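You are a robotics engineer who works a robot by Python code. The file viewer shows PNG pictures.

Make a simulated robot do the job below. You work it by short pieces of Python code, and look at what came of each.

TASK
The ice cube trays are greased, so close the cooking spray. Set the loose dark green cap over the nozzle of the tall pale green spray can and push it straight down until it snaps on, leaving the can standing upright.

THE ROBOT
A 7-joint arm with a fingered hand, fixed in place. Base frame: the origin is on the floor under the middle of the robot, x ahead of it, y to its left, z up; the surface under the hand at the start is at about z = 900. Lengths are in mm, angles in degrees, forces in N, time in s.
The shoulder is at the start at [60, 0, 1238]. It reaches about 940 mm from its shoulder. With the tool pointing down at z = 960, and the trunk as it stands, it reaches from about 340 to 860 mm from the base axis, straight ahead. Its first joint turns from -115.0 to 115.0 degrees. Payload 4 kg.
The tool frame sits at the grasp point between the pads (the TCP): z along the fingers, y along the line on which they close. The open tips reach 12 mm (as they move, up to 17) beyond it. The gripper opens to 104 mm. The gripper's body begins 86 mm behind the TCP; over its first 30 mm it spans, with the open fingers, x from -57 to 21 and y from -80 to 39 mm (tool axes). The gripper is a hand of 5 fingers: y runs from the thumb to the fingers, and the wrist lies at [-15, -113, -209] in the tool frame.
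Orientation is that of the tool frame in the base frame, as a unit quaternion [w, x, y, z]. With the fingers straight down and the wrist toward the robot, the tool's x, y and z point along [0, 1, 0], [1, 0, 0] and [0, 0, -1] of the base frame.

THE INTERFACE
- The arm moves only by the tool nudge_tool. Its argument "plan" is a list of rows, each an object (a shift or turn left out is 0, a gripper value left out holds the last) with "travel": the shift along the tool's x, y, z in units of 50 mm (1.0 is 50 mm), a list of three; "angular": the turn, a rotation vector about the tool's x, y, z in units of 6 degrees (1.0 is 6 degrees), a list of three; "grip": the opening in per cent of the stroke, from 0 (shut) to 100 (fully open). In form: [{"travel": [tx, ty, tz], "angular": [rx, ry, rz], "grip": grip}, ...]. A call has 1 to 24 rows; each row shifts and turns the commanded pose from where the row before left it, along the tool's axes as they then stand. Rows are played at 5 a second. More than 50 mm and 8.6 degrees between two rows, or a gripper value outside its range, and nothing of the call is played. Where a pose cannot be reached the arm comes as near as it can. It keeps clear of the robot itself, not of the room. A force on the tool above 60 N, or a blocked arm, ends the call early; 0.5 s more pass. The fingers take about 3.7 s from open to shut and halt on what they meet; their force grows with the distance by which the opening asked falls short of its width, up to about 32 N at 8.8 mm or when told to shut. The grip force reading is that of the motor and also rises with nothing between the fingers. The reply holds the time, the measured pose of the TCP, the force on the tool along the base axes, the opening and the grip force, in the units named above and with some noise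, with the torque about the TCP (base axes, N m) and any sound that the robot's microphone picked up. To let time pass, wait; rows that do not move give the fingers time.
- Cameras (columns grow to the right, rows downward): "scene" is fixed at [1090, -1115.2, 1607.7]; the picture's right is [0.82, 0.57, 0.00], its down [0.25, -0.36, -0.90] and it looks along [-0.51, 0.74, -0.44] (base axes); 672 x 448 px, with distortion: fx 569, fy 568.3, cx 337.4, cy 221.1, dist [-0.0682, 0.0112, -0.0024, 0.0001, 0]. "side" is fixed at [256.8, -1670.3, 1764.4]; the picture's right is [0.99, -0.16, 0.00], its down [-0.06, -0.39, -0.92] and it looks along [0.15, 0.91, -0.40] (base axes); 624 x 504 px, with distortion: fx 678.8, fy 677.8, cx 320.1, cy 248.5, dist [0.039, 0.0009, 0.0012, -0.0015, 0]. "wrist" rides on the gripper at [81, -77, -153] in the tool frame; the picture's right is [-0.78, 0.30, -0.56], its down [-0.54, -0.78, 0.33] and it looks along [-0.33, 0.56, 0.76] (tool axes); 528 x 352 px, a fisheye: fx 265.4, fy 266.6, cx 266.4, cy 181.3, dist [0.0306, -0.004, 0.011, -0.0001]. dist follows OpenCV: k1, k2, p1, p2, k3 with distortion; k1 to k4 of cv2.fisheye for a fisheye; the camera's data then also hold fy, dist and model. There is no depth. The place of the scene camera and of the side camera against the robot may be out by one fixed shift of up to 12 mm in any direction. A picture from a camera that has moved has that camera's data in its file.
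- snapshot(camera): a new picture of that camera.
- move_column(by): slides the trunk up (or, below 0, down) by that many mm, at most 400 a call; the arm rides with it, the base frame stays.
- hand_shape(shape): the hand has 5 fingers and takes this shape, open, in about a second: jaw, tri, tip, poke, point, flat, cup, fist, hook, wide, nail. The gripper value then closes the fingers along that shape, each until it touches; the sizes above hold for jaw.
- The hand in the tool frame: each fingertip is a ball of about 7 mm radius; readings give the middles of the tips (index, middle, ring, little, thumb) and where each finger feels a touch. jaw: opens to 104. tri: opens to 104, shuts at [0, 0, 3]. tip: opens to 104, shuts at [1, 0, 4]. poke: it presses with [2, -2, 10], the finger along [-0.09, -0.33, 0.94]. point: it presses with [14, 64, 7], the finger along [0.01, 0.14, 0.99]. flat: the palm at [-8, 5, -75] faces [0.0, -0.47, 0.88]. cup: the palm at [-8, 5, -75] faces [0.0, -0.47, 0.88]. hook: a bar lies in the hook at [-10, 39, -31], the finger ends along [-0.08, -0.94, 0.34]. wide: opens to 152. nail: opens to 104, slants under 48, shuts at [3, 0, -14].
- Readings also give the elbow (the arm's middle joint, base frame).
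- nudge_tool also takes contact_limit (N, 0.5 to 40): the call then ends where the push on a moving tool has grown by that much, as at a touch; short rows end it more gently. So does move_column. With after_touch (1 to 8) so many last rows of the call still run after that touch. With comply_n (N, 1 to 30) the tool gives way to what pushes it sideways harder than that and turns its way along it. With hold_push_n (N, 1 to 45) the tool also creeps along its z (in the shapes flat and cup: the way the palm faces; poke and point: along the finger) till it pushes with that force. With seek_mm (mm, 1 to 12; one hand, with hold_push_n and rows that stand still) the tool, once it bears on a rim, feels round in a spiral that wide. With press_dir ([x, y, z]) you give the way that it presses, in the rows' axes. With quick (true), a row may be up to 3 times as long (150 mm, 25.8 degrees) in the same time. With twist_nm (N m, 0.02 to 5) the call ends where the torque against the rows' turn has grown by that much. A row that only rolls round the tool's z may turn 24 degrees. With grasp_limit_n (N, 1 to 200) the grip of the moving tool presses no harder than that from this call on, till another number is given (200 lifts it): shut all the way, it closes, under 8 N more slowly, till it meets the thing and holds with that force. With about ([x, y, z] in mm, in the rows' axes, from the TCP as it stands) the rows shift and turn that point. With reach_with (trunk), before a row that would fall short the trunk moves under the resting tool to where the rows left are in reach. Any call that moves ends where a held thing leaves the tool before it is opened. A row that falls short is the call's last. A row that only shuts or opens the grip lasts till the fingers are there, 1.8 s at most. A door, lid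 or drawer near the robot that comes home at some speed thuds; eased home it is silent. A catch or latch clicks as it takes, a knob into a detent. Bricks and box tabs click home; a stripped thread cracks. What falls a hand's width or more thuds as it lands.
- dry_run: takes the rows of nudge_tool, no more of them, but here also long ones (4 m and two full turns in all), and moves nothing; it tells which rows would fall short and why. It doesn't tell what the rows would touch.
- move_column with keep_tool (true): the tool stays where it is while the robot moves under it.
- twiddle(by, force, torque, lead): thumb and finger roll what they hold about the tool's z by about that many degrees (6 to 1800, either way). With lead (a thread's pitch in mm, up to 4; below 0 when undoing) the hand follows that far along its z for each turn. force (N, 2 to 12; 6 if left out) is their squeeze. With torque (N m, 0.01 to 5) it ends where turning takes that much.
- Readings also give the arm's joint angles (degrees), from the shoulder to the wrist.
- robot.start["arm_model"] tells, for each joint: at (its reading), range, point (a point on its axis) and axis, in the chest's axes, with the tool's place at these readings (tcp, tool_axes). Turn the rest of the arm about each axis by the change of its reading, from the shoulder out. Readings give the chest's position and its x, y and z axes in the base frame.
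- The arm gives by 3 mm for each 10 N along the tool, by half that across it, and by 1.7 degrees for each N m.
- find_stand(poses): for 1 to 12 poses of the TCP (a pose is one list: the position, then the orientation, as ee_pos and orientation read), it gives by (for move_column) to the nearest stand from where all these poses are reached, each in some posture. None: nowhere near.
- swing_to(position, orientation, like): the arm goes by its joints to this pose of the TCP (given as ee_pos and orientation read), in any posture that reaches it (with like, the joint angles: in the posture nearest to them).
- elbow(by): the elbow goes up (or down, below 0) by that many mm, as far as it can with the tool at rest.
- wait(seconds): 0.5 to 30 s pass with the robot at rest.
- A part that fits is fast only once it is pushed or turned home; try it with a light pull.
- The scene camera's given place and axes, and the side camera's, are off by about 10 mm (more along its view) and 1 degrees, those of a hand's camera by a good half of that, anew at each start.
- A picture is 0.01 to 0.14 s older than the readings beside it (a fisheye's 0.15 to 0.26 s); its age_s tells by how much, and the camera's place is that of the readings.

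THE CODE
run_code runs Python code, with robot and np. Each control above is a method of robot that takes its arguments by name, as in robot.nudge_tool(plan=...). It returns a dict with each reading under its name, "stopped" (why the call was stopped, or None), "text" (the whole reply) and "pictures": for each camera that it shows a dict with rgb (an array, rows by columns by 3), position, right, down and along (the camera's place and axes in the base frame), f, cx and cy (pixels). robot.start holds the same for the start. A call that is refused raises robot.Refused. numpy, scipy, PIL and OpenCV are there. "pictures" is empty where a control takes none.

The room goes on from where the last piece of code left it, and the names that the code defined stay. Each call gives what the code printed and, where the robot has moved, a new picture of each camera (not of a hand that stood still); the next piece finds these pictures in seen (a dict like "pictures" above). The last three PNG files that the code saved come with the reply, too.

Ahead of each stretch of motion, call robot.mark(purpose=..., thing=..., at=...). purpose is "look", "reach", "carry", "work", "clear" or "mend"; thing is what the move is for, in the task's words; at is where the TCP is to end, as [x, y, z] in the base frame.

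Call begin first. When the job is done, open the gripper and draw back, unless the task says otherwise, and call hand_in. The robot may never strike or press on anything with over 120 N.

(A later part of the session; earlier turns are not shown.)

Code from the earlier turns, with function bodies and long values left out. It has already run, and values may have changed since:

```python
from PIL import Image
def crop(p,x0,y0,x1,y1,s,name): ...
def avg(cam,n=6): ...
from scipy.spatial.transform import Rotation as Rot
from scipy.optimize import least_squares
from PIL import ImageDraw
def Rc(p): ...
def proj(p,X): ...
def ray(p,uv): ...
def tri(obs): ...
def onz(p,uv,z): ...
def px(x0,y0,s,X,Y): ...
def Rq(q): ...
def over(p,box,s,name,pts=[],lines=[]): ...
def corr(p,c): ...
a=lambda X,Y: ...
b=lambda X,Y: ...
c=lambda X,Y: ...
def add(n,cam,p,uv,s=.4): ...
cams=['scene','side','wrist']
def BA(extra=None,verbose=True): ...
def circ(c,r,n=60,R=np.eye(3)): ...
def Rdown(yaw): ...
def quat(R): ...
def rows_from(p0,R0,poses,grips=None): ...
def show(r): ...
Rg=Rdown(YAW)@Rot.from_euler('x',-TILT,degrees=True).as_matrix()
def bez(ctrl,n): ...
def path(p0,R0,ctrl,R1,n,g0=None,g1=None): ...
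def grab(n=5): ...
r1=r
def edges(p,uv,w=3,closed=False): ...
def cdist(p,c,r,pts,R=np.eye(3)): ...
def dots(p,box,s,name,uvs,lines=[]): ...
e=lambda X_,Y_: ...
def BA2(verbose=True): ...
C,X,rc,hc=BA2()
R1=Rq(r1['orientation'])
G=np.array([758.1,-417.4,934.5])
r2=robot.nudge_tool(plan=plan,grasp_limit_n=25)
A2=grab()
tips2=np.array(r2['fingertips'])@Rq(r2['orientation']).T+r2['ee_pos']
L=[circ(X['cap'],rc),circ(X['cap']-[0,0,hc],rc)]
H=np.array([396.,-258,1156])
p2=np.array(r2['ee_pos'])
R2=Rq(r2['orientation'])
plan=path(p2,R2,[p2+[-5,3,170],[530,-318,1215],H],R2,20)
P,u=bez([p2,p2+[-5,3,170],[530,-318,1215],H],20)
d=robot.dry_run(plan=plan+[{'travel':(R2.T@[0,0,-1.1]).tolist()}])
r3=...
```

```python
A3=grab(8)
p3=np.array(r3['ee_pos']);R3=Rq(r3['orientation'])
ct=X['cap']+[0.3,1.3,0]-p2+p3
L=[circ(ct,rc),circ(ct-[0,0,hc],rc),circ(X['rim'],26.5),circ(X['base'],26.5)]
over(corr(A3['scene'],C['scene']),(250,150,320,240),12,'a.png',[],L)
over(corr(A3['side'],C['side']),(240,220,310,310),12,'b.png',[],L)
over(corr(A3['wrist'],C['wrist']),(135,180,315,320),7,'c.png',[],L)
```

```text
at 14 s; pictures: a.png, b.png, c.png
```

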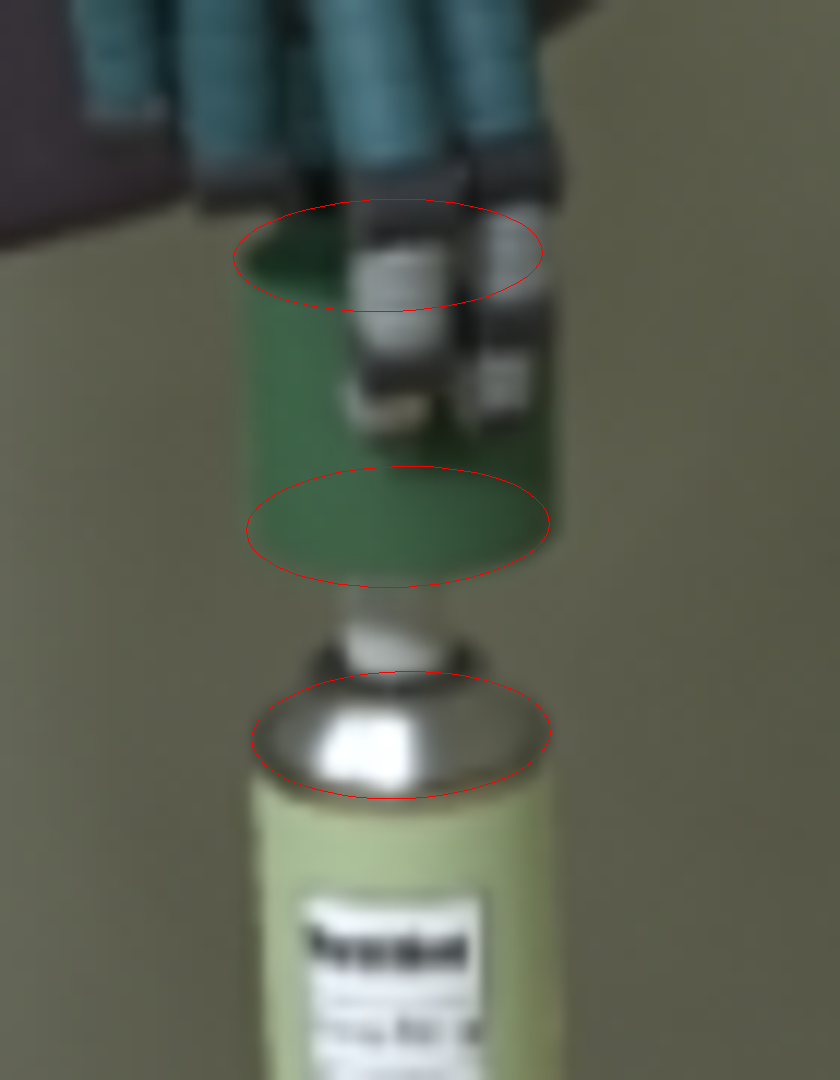

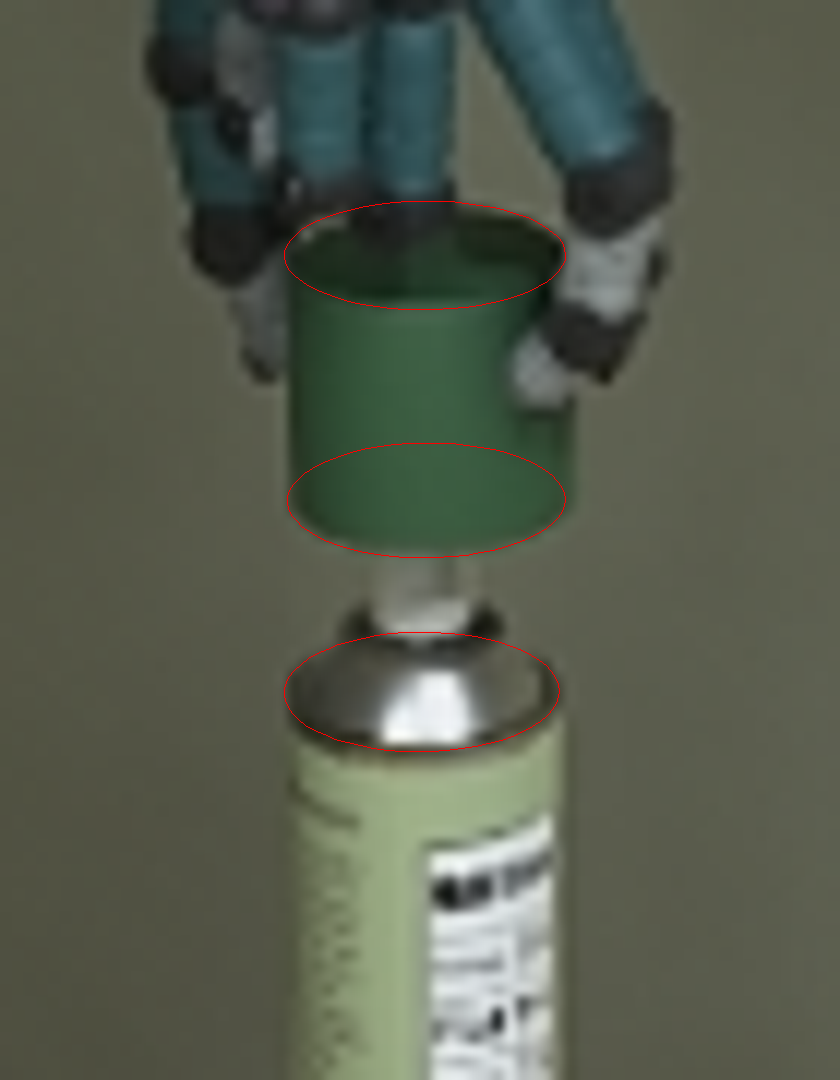

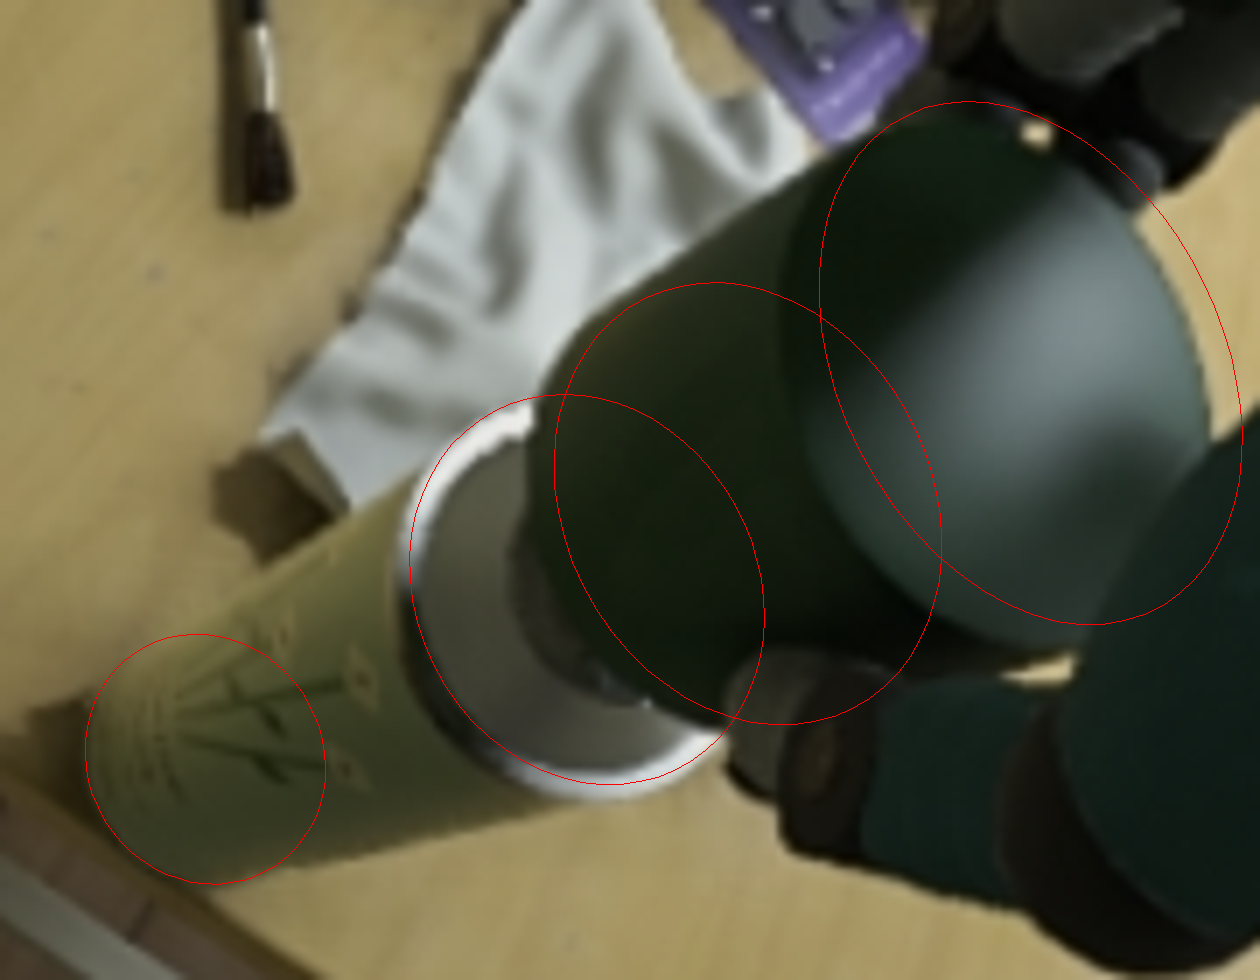

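```python
def cylpts(p,cb,ax,r,spec):
    # spec: list of ('side',sign,h0,h1,n) or ('arc',h,a0,a1,n); angle 0 faces the camera
    ax=ax/np.linalg.norm(ax); v=p['position']-cb; v=v-ax*(v@ax); D=np.linalg.norm(v); e1=v/D; e2=np.cross(ax,e1); out=[]
    for s in spec:
        if s[0]=='side':
            a=s[1]*np.arccos(r/D); out.append(cb+r*(np.cos(a)*e1+np.sin(a)*e2)+np.linspace(s[2],s[3],s[4])[:,None]*ax)
        else:
            a=np.radians(np.linspace(s[2],s[3],s[4]))[:,None]; out.append(cb+s[1]*ax+r*(np.cos(a)*e1+np.sin(a)*e2))
    return out
V={k:corr(A3[k],C[k]) for k in cams}
def model(v,cam):
    cb=v[:3];ax=np.array([v[3],v[4],1]);r,h=v[5:7];cn=np.array([v[7],v[8],900]);rb,rr,zr=v[9:12]
    p=V[cam]
    if cam=='wrist': p=corr(p,v[12:18])
    Z=np.array([0,0,1.])
    if cam=='scene':
        o=cylpts(p,cb,ax,r,[('side',-1,4,44,10),('side',1,3,20,5),('arc',0,-75,-28,5),('arc',0,28,75,5),('arc',h,-65,-25,4)])+cylpts(p,cn,Z,rb,[('side',-1,40,165,14),('side',1,40,165,14)])
    elif cam=='side':
        o=cylpts(p,cb,ax,r,[('side',-1,3,20,6),('side',1,3,18,6),('arc',0,-75,-28,5),('arc',0,28,75,5),('arc',h,-50,5,5),('arc',h,115,155,4)])+cylpts(p,cn,Z,rb,[('side',-1,60,165,14),('side',1,152,167,4)])
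    else:
        o=cylpts(p,cb,ax,r,[('side',-1,2,40,12),('arc',0,-80,50,16),('arc',h,-60,65,14),('arc',h,160,215,10)])+cylpts(p,cn,Z,rb,[('side',-1,105,165,8),('side',1,20,160,12)])+cylpts(p,cn,Z,rr,[('arc',zr-900,-85,-30,8),('arc',zr-900,50,115,8)])
    return [proj(p,q) for q in o]
v=np.array([398,-256,1118.5,0,0,26.6,50,396.5,-256.6,26.5,27.3,1076,0,0,0,0,0,0.])
def fit(v,A,ws=(4,2.5,1.5)):
    for w in ws:
        E={cam:[edges(A[cam],u,w if cam=='wrist' else min(w,1.8)) for u in model(v,cam)] for cam in cams}
        def res(v):
            r=[]
            for cam in cams:
                for u,(e_,st) in zip(model(v,cam),E[cam]):
                    t=np.gradient(u,axis=0);t/=np.linalg.norm(t,axis=1)[:,None]; r+=list(((e_-u)[:,0]*t[:,1]-(e_-u)[:,1]*t[:,0])*(st>1.5)/.3)
            return np.r_[r,v[12:15]/1.2,v[15:]/.25,(v[11]-1076)/1.5,(v[6]-50)/1.5]
        o=least_squares(res,v,loss='soft_l1',x_scale='jac'); v=o.x
    print(v,'\n',np.sqrt(np.diag(np.linalg.inv(o.jac.T@o.jac))),o.cost,len(o.fun),'tilt',np.degrees(v[3:5]),'off',v[:2]-v[7:9])
    return v,E
v,E=fit(v,A3)
def showfit(v,E,A,boxes):
    for cam,(box,s),nm in zip(cams,boxes,'abc'):
        dots(A[cam],box,s,nm+'.png',np.concatenate([e_[st>1.5] for e_,st in E[cam]]))
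        im=Image.open(nm+'.png');d=ImageDraw.Draw(im)
        for u in model(v,cam): d.line([tuple(q) for q in (u+.5-box[:2])*s],fill='red')
        im.save(nm+'.png')
showfit(v,E,A3,[((250,155,320,275),9),((240,225,310,335),10),((135,180,315,320),7)])
```

```text
[ 399.04 -255.65 1117.59   -0.02    0.03   26.81   50.65  397.86 -258.01
   26.03   23.9  1075.88    0.38   -0.37    4.56   -0.11    0.01   -0.01] 
 [0.18 0.33 0.28 0.   0.   0.14 0.29 0.26 0.37 0.13 0.26 0.95 0.74 0.66
 1.08 0.18 0.2  0.19] 63.94868416368779 202 tilt [-1.23  1.7 ] off [1.18 2.36]
at 14 s; pictures: a.png, b.png, c.png
```

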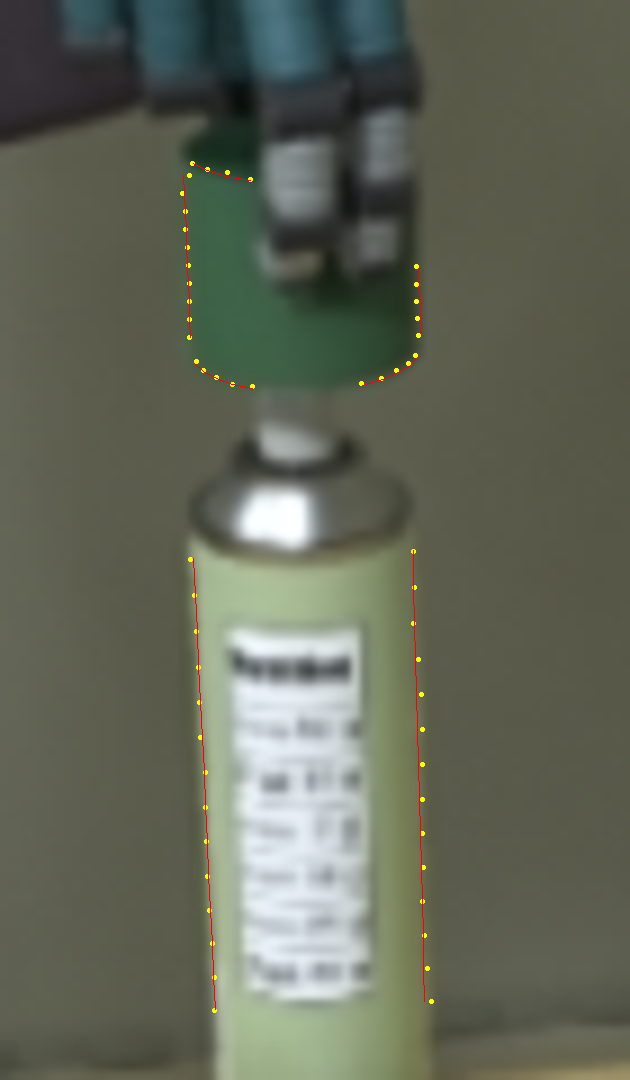

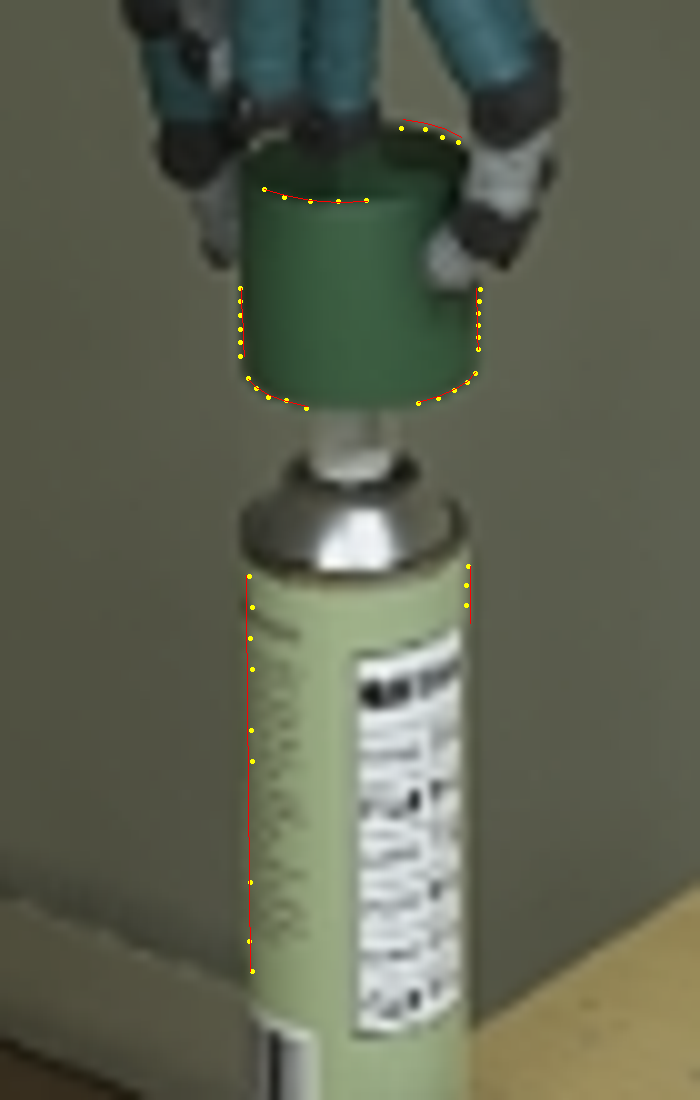

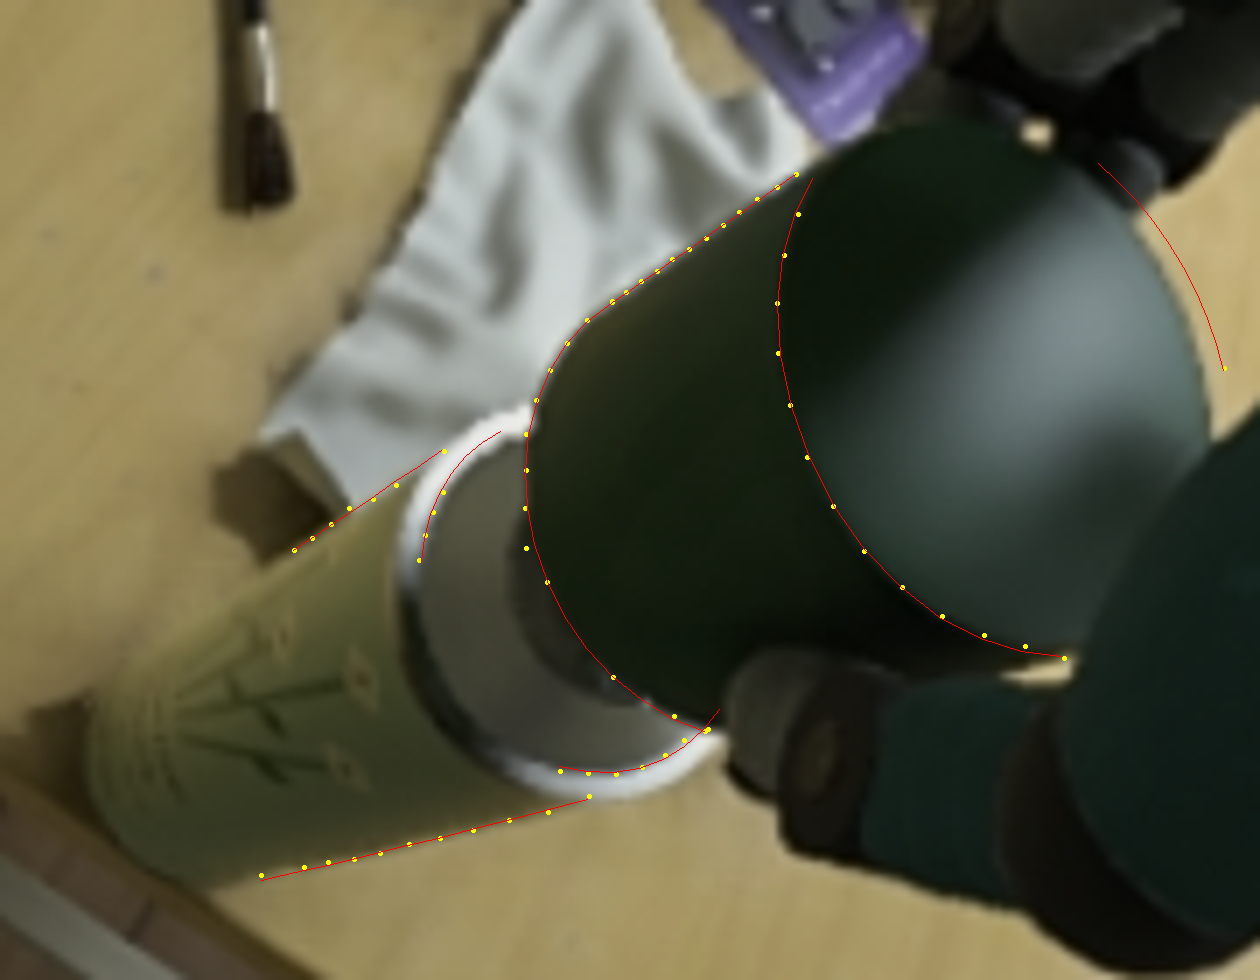

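```python
def model(v,cam):
    cb=v[:3];ax=np.array([v[3],v[4],1]);r,h=v[5:7];cn=np.array([v[7],v[8],900]);rb,rr,zr=v[9:12];rt,rn,ro=v[18:21]
    p=V[cam]
    if cam=='wrist': p=corr(p,v[12:18])
    Z=np.array([0,0,1.])
    if cam=='scene':
        o=cylpts(p,cb,ax,r,[('side',-1,4,44,10),('side',1,3,20,5),('arc',0,-75,-28,5),('arc',0,28,75,5)])+cylpts(p,cb,ax,rt,[('arc',h,-65,-25,4)])+cylpts(p,cn,Z,rb,[('side',-1,110,165,10),('side',1,110,165,10)])
    elif cam=='side':
        o=cylpts(p,cb,ax,r,[('side',-1,3,20,6),('side',1,3,18,6),('arc',0,-75,-28,5),('arc',0,28,75,5)])+cylpts(p,cb,ax,rt,[('arc',h,-50,5,5),('arc',h,115,155,4)])+cylpts(p,cn,Z,rb,[('side',-1,145,167,5),('side',1,152,167,5)])
    else:
        o=cylpts(p,cb,ax,r,[('side',-1,2,40,12),('arc',0,-80,50,16),('side',1,42,47,3)])+cylpts(p,cb,ax,rt,[('arc',h,-60,55,14),('arc',h,150,195,10)])+cylpts(p,cn,Z,rb,[('side',-1,105,165,8),('side',1,20,160,12)])+cylpts(p,cn,Z,rr,[('arc',zr-900,-85,-30,8),('arc',zr-900,50,100,8)])
    if cam!='wrist':
        o+=cylpts(p,cn,Z,rn,[('side',-1,189,191,3),('side',1,189,191,3)])+cylpts(p,cn,Z,ro,[('side',-1,175,177,3),('side',1,175,177,3)])
    return [proj(p,q) for q in o]
def fit(v,A,ws=(4,2.5,1.5)):
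    for w in ws:
        E={cam:[edges(A[cam],u,w if cam=='wrist' else min(w,1.5)) for u in model(v,cam)] for cam in cams}
        def res(v):
            r=[]
            for cam in cams:
                for u,(e_,st) in zip(model(v,cam),E[cam]):
                    t=np.gradient(u,axis=0);t/=np.linalg.norm(t,axis=1)[:,None]; r+=list(((e_-u)[:,0]*t[:,1]-(e_-u)[:,1]*t[:,0])*(st>1.5)/.3)
            return np.r_[r,v[12:15]/1.5,v[15:18]/.25,(v[11]-1076)/1.5,(v[6]-50)/1.5]
        o=least_squares(res,v,loss='soft_l1',x_scale='jac'); v=o.x
    print(v,'\n',np.sqrt(np.diag(np.linalg.pinv(o.jac.T@o.jac))),o.cost,len(o.fun),'tilt',np.degrees(v[3:5]),'off',v[:2]-v[7:9])
    return v,E
v=np.r_[v[:18],25.3,15,26.3]
v,E=fit(v,A3,(3,2.5,2,2))
showfit(v,E,A3,[((250,155,320,245),12),((240,225,310,315),12),((135,180,315,320),7)])
```

```text
[ 398.92 -255.57 1117.69   -0.02    0.03   26.97   50.04  396.61 -256.95
   26.15   23.4  1075.3     0.75   -1.91    2.04    0.14    0.05    0.28
   26.     15.25   26.41] 
 [0.16 0.34 0.27 0.   0.01 0.13 0.28 0.17 0.29 0.13 0.15 0.86 0.81 0.81
 0.98 0.24 0.22 0.25 0.21 0.24 0.24] 48.152948091252306 213 tilt [-0.89  1.84] off [2.31 1.38]
at 14 s; pictures: a.png, b.png, c.png
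```

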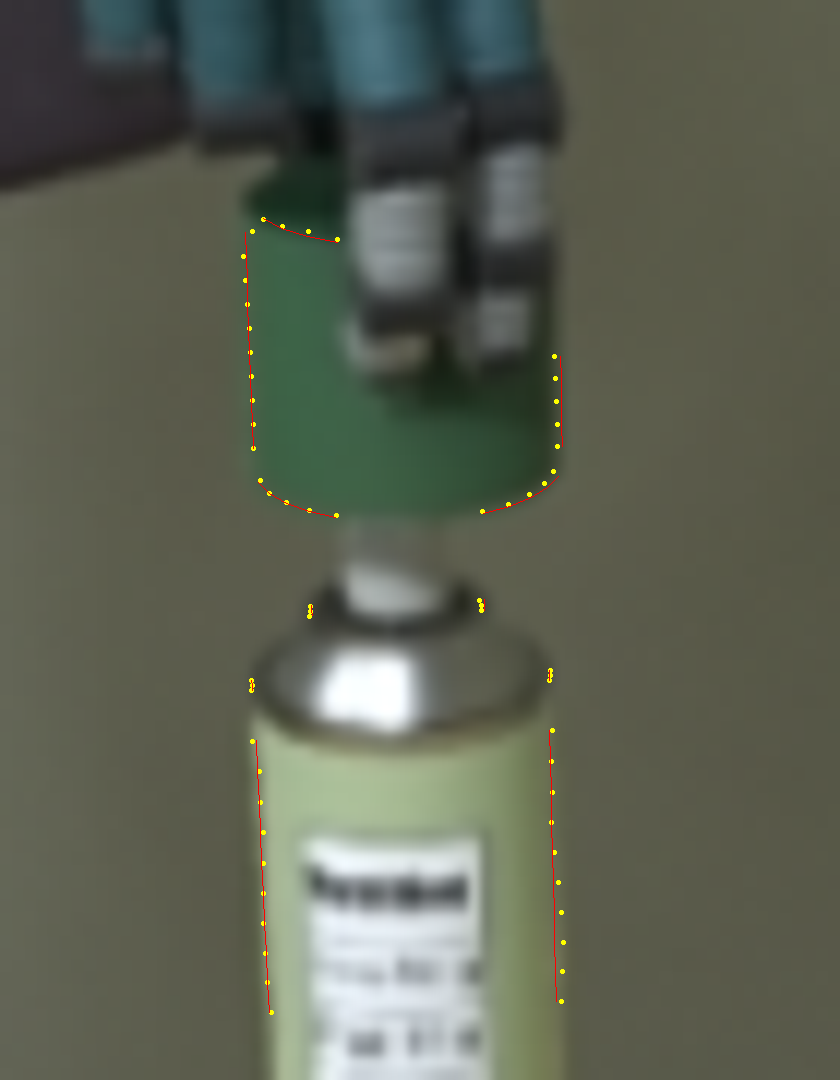

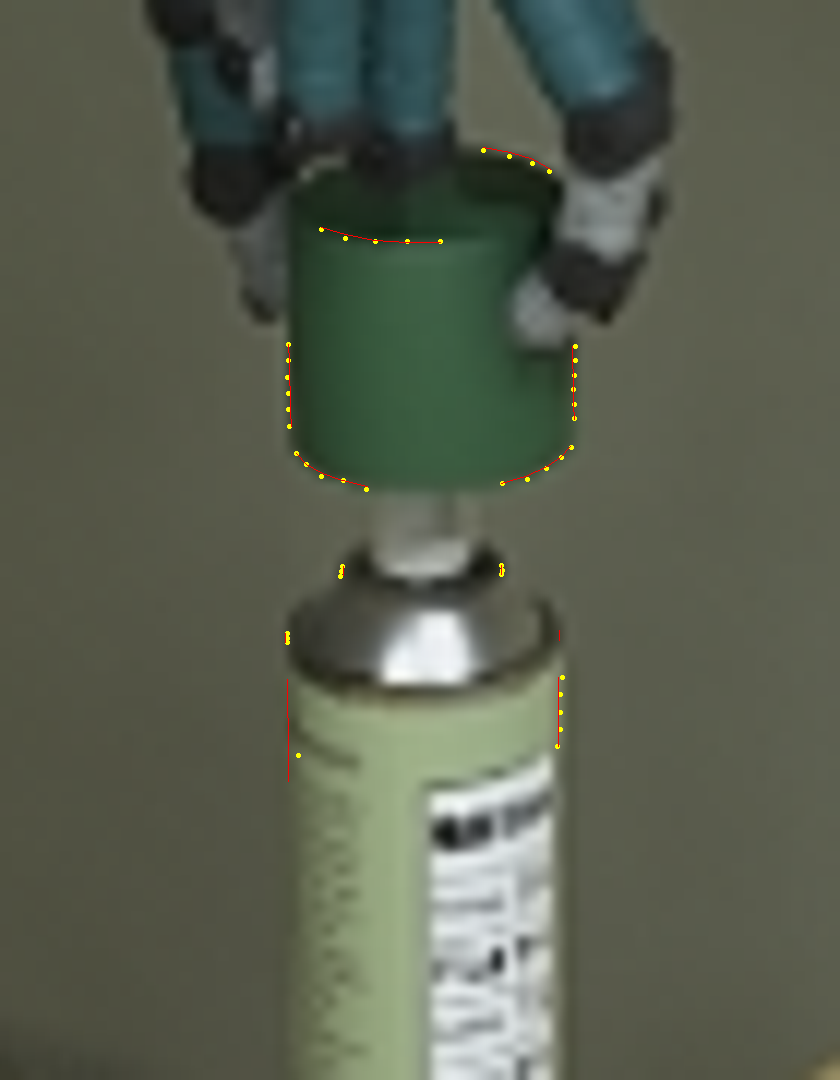

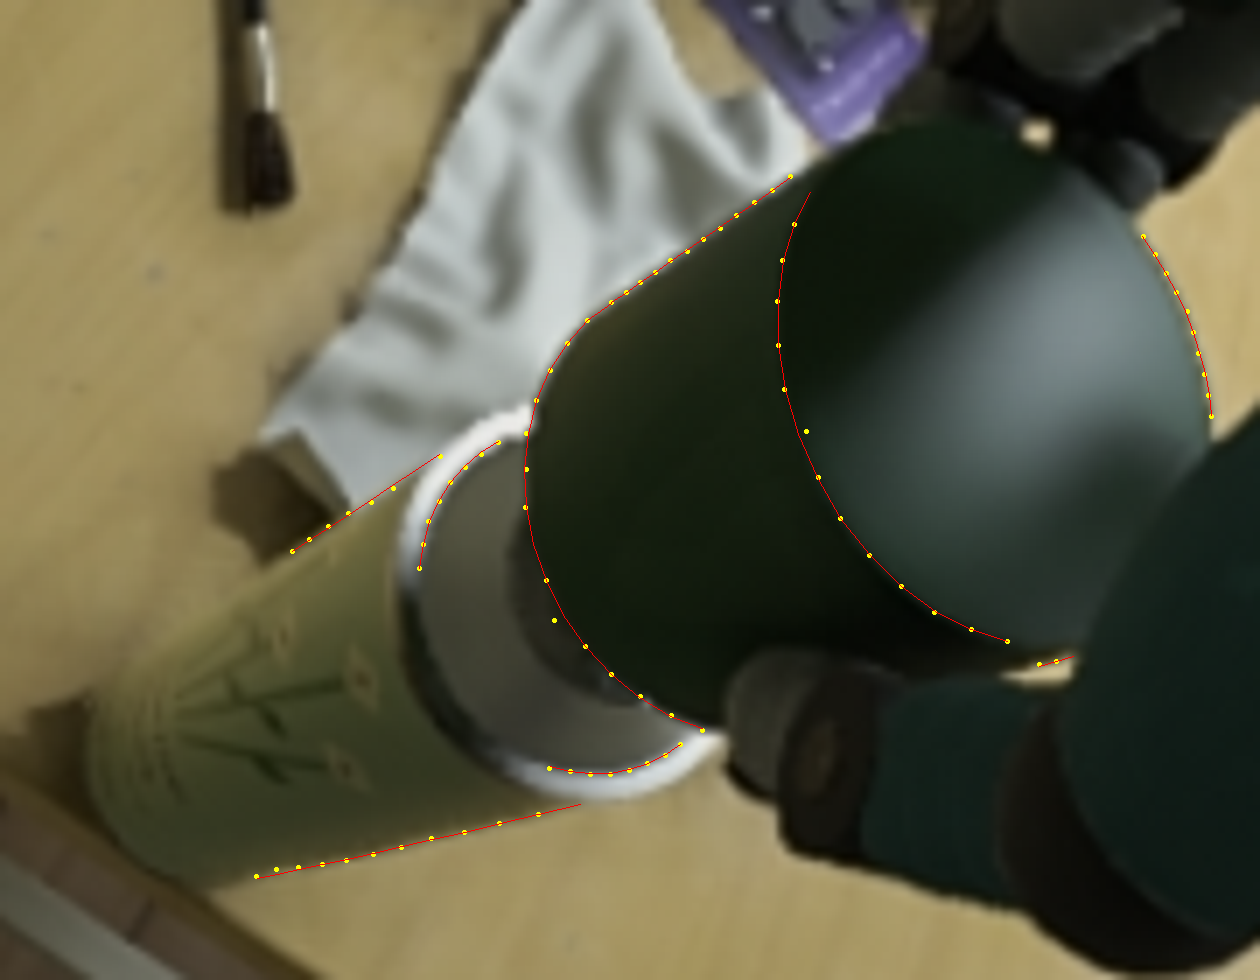

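```python
cb=v[:3].copy()
ax=np.array([np.radians(-0.9),np.radians(1.5),1]);ax/=np.linalg.norm(ax)
dR=Rot.from_rotvec(np.cross(ax,[0,0,1])).as_matrix()
cb1=cb+[-2.1,-1.3,-33]
p4=cb1+dR@(p3-cb);R4=dR@R3
robot.mark(purpose='carry',thing='dark green cap',at=p4.tolist())
plan=path(p3,R3,[[p4[0],p4[1],p3[2]-12],p4],R4,7)
r4=robot.nudge_tool(plan=plan+[{},{},{}],contact_limit=3); print(p4,quat(R4)); show(r4)
A4=grab(8)
crop(A4['scene'],250,160,320,250,12,'a.png');crop(A4['side'],240,230,310,320,12,'b.png');crop(A4['wrist'],135,180,315,320,7,'c.png')
```

```text
[ 395.26 -261.04 1120.43] [0.05481916257211189, 0.8891177410505006, 0.4530373211450426, 0.03495264816678516]
clock: 16.6
ee_pos: [395.9, -261.2, 1120.7]
orientation: [0.058, 0.889, 0.453, 0.034]
wrist_force: [-0.1, 0.5, 0.6]
mean force: [0.01, -0.23, 0.2]
ft_torque: [0.02, 0.0, 0.02]
grip_width: 41.8
finger_force: 24.6
shape: tri
fingertips: [[8.9, 30.8, 4.6], [-11.1, 29.4, 4.2], [-24.6, -4.3, -65.0], [-37.5, -4.9, -71.1], [0.0, -33.3, 2.5]]
touch: [[7.7, 25.9, 4.0], [-7.3, 25.3, 3.7], -, -, [0.7, -27.0, 4.0]]
joint angles: [80.3, 13.2, 41.3, 130.2, 31.5, -5.7, -40.0]
elbow: [72.4, -78.8, 1576.8]
joints allow a turn about the tool's z of: [0.0, -220.0]
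trunk travel left (down, up): [-818.0, 172.0]
chest position: [0.0, 0.5, 1237.3]
chest axes: [[1.0, 0.0, -0.0006], [0.0, 1.0, 0.0001], [0.0006, -0.0001, 1.0]]
at 17 s; pictures: scene, wrist, side, a.png, b.png, c.png
```

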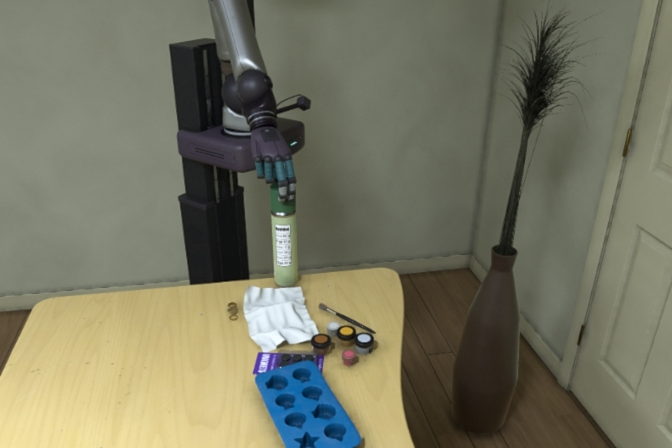

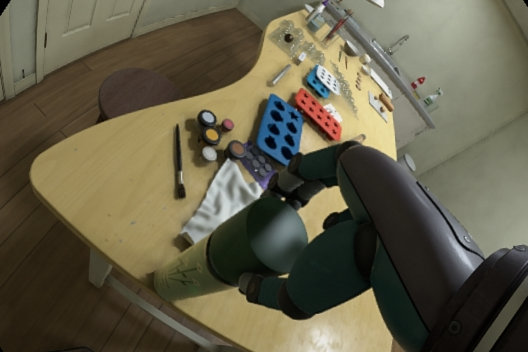

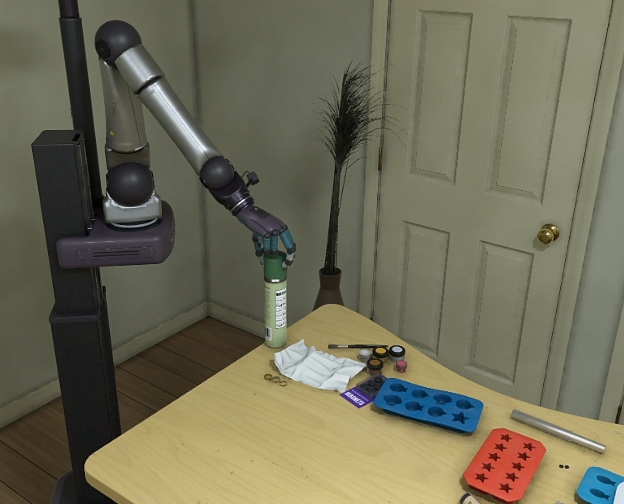

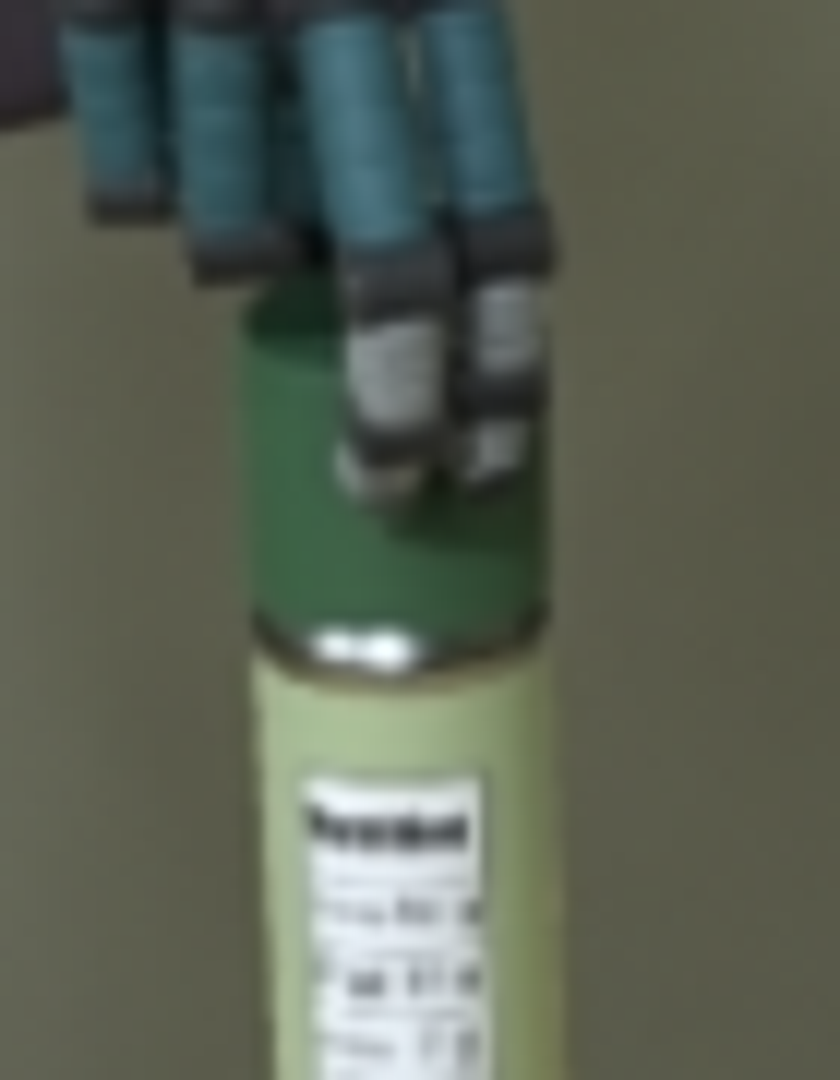

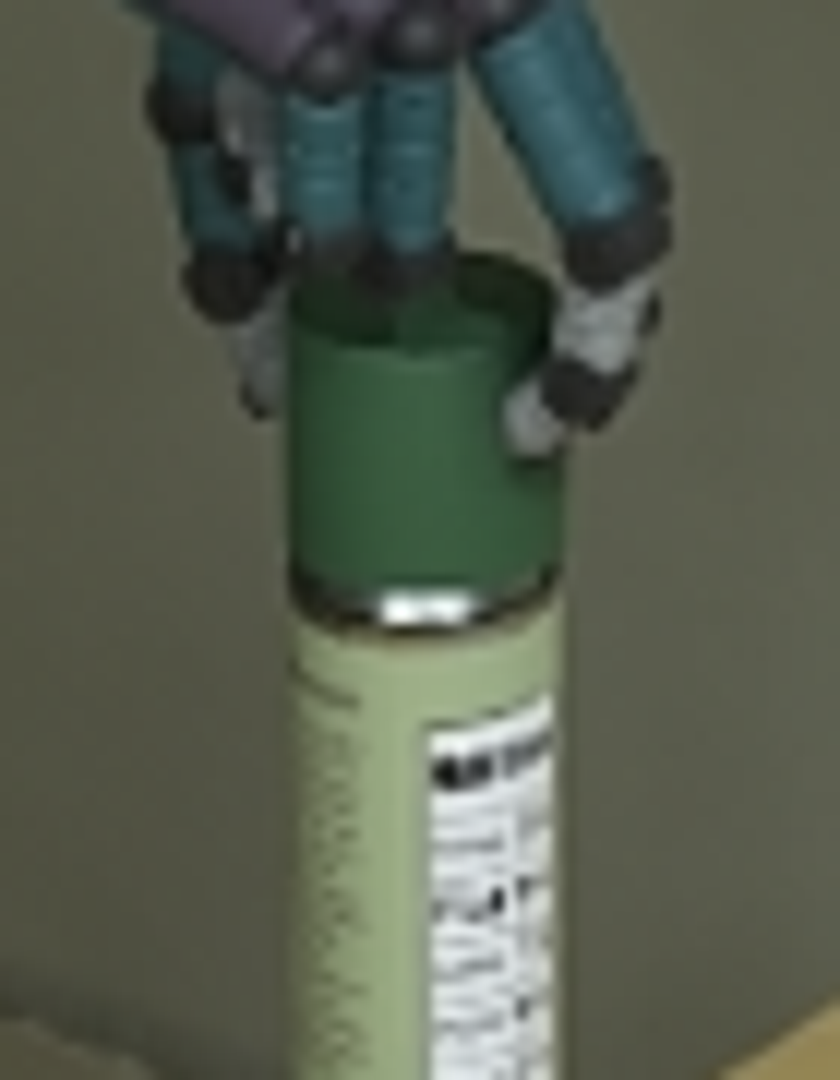

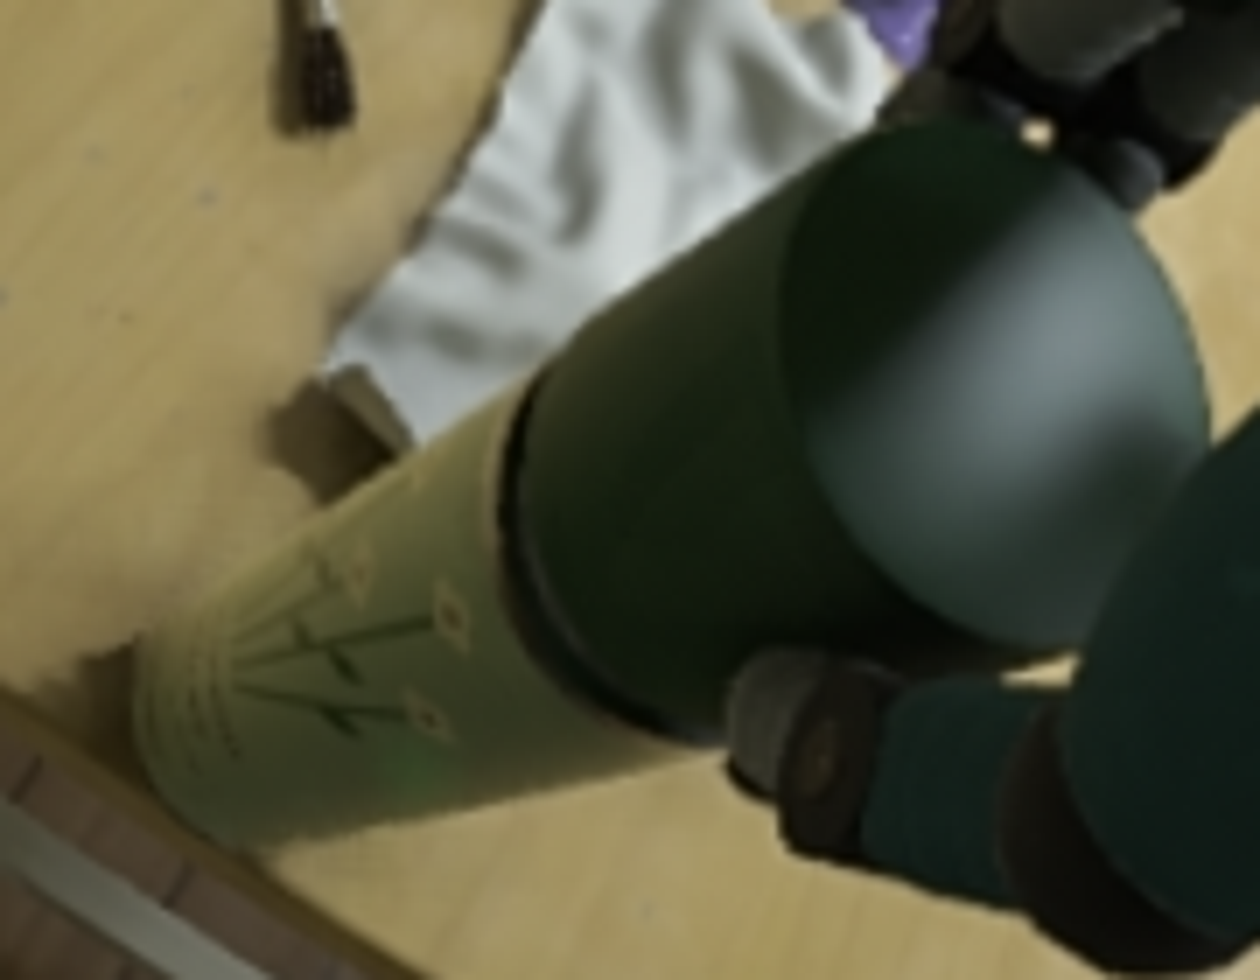

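```python
v3=v.copy()
V={k:corr(A4[k],C[k]) for k in cams}
def model(v,cam):
    cb=v[:3];ax=np.array([v[3],v[4],1]);r,h=v[5:7];cn=np.array([v[7],v[8],900]);rb,rr,zr=v[9:12];rt,rn,ro=v[18:21]
    p=V[cam]
    if cam=='wrist': p=corr(p,v[12:18])
    Z=np.array([0,0,1.])
    if cam=='scene':
        o=cylpts(p,cb,ax,r,[('side',-1,4,44,10),('side',1,3,20,5),('arc',0,-25,15,3)])+cylpts(p,cb,ax,rt,[('arc',h,-65,-25,4)])
    elif cam=='side':
        o=cylpts(p,cb,ax,r,[('side',-1,3,20,6),('side',1,3,18,6),('arc',0,-15,15,3)])+cylpts(p,cb,ax,rt,[('arc',h,-50,5,5),('arc',h,115,155,4)])
    else:
        o=cylpts(p,cb,ax,r,[('side',-1,2,40,12),('arc',0,-25,20,6),('side',1,42,47,3)])+cylpts(p,cb,ax,rt,[('arc',h,-60,55,14),('arc',h,150,195,10)])+cylpts(p,cn,Z,rb,[('side',-1,100,165,10),('side',1,20,165,14)])
    return [proj(p,q) for u_,q in enumerate(o)]
def fit2(v,A,ws=(3,2,2)):
    idx=[0,1,2,3,4,12,13,14,15,16,17]
    for w in ws:
        E={cam:[edges(A[cam],u,w if cam=='wrist' else 1.5) for u in model(v,cam)] for cam in cams}
        def res(x):
            vv=v.copy();vv[idx]=x;r=[]
            for cam in cams:
                for u,(e_,st) in zip(model(vv,cam),E[cam]):
                    t=np.gradient(u,axis=0);t/=np.linalg.norm(t,axis=1)[:,None]; r+=list(((e_-u)[:,0]*t[:,1]-(e_-u)[:,1]*t[:,0])*(st>1.5)/.3)
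            return np.r_[r,(vv[12:15]-v3[12:15])/1,(vv[15:18]-v3[15:18])/.15]
        o=least_squares(res,v[idx],loss='soft_l1',x_scale='jac'); v=v.copy(); v[idx]=o.x
    print(v[idx],o.cost,len(o.fun),'tilt',np.degrees(v[3:5]),'off',v[:2]-v[7:9]); return v,E
v=v3.copy();v[:3]=cb1;v[3:5]=0
v,E=fit2(v,A4)
showfit(v,E,A4,[((250,160,320,250),8),((240,230,310,320),8),((135,180,315,320),6)])
```

```text
[ 396.73 -256.16 1084.58    0.01   -0.     -0.62   -2.05    3.52    0.32
    0.34    0.34] 41.33456153740385 121 tilt [ 0.5  -0.15] off [0.12 0.79]
at 17 s; pictures: a.png, b.png, c.png
```

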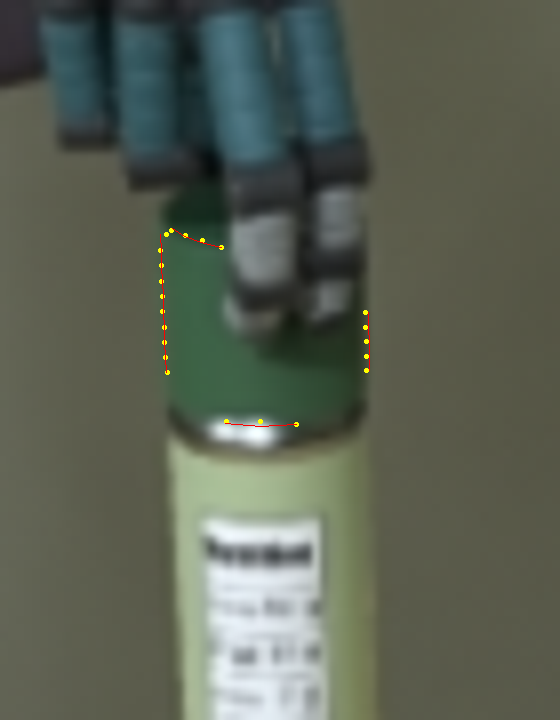

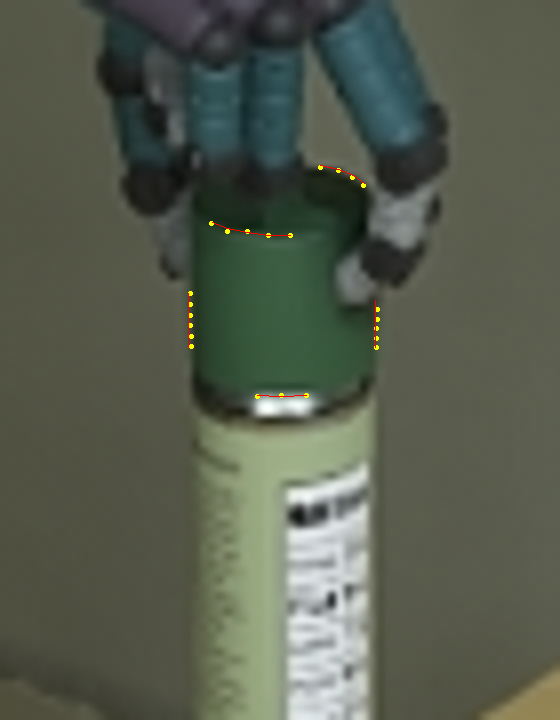

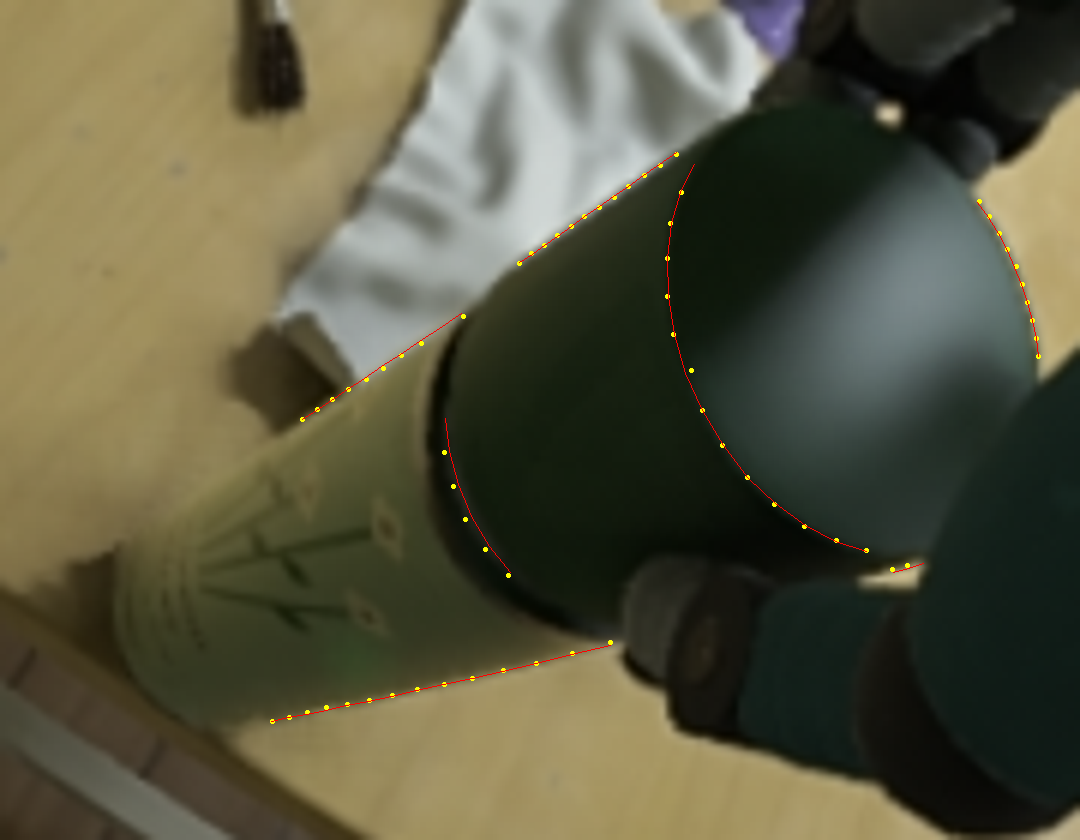

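```python
R4m=Rq(r4['orientation'])
def step(d): return {'travel':(R4m.T@np.array(d,float)/50).tolist()}
robot.mark(purpose='work',thing='dark green cap',at=[395.6,-261.6,1108])
r5=robot.nudge_tool(plan=[step([-0.1,-.25,-1.5])]*2+[step([0,0,-1.5])]*10,contact_limit=10); show(r5)
A5=grab(5)
def crops(A):
    crop(A['scene'],250,165,320,295,8,'a.png');crop(A['side'],240,230,310,355,8,'b.png');crop(A['wrist'],135,180,315,320,6,'c.png')
crops(A5)
```

```text
clock: 19.0
ee_pos: [394.9, -261.1, 1113.3]
orientation: [0.058, 0.889, 0.453, 0.034]
wrist_force: [0.1, 1.1, 2.1]
ft_torque: [0.0, -0.01, -0.01]
grip_width: 41.8
finger_force: 25.4
shape: tri
fingertips: [[8.9, 30.8, 4.6], [-7.8, 28.7, 3.6], [-24.6, -4.3, -65.0], [-37.5, -4.9, -71.1], [2.8, -32.9, 3.1]]
touch: [[8.7, 25.8, 4.1], [-6.5, 25.5, 4.3], -, -, [1.7, -28.9, 4.3]]
joint angles: [83.1, 15.2, 44.2, 130.5, 34.2, -7.6, -43.9]
elbow: [69.7, -91.4, 1574.7]
joints allow a turn about the tool's z of: [340.0, -220.0]
trunk travel left (down, up): [-818.0, 172.0]
chest position: [-0.2, 0.7, 1237.5]
chest axes: [[1.0, 0.0, -0.0004], [0.0, 1.0, -0.0001], [0.0004, 0.0001, 1.0]]
stopped in row 9: the force on the tool changed by as much as was asked; the commanded pose now lies on the row's line, as far along as the tool got
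at 19 s; pictures: scene, wrist, side, a.png, b.png, c.png
```

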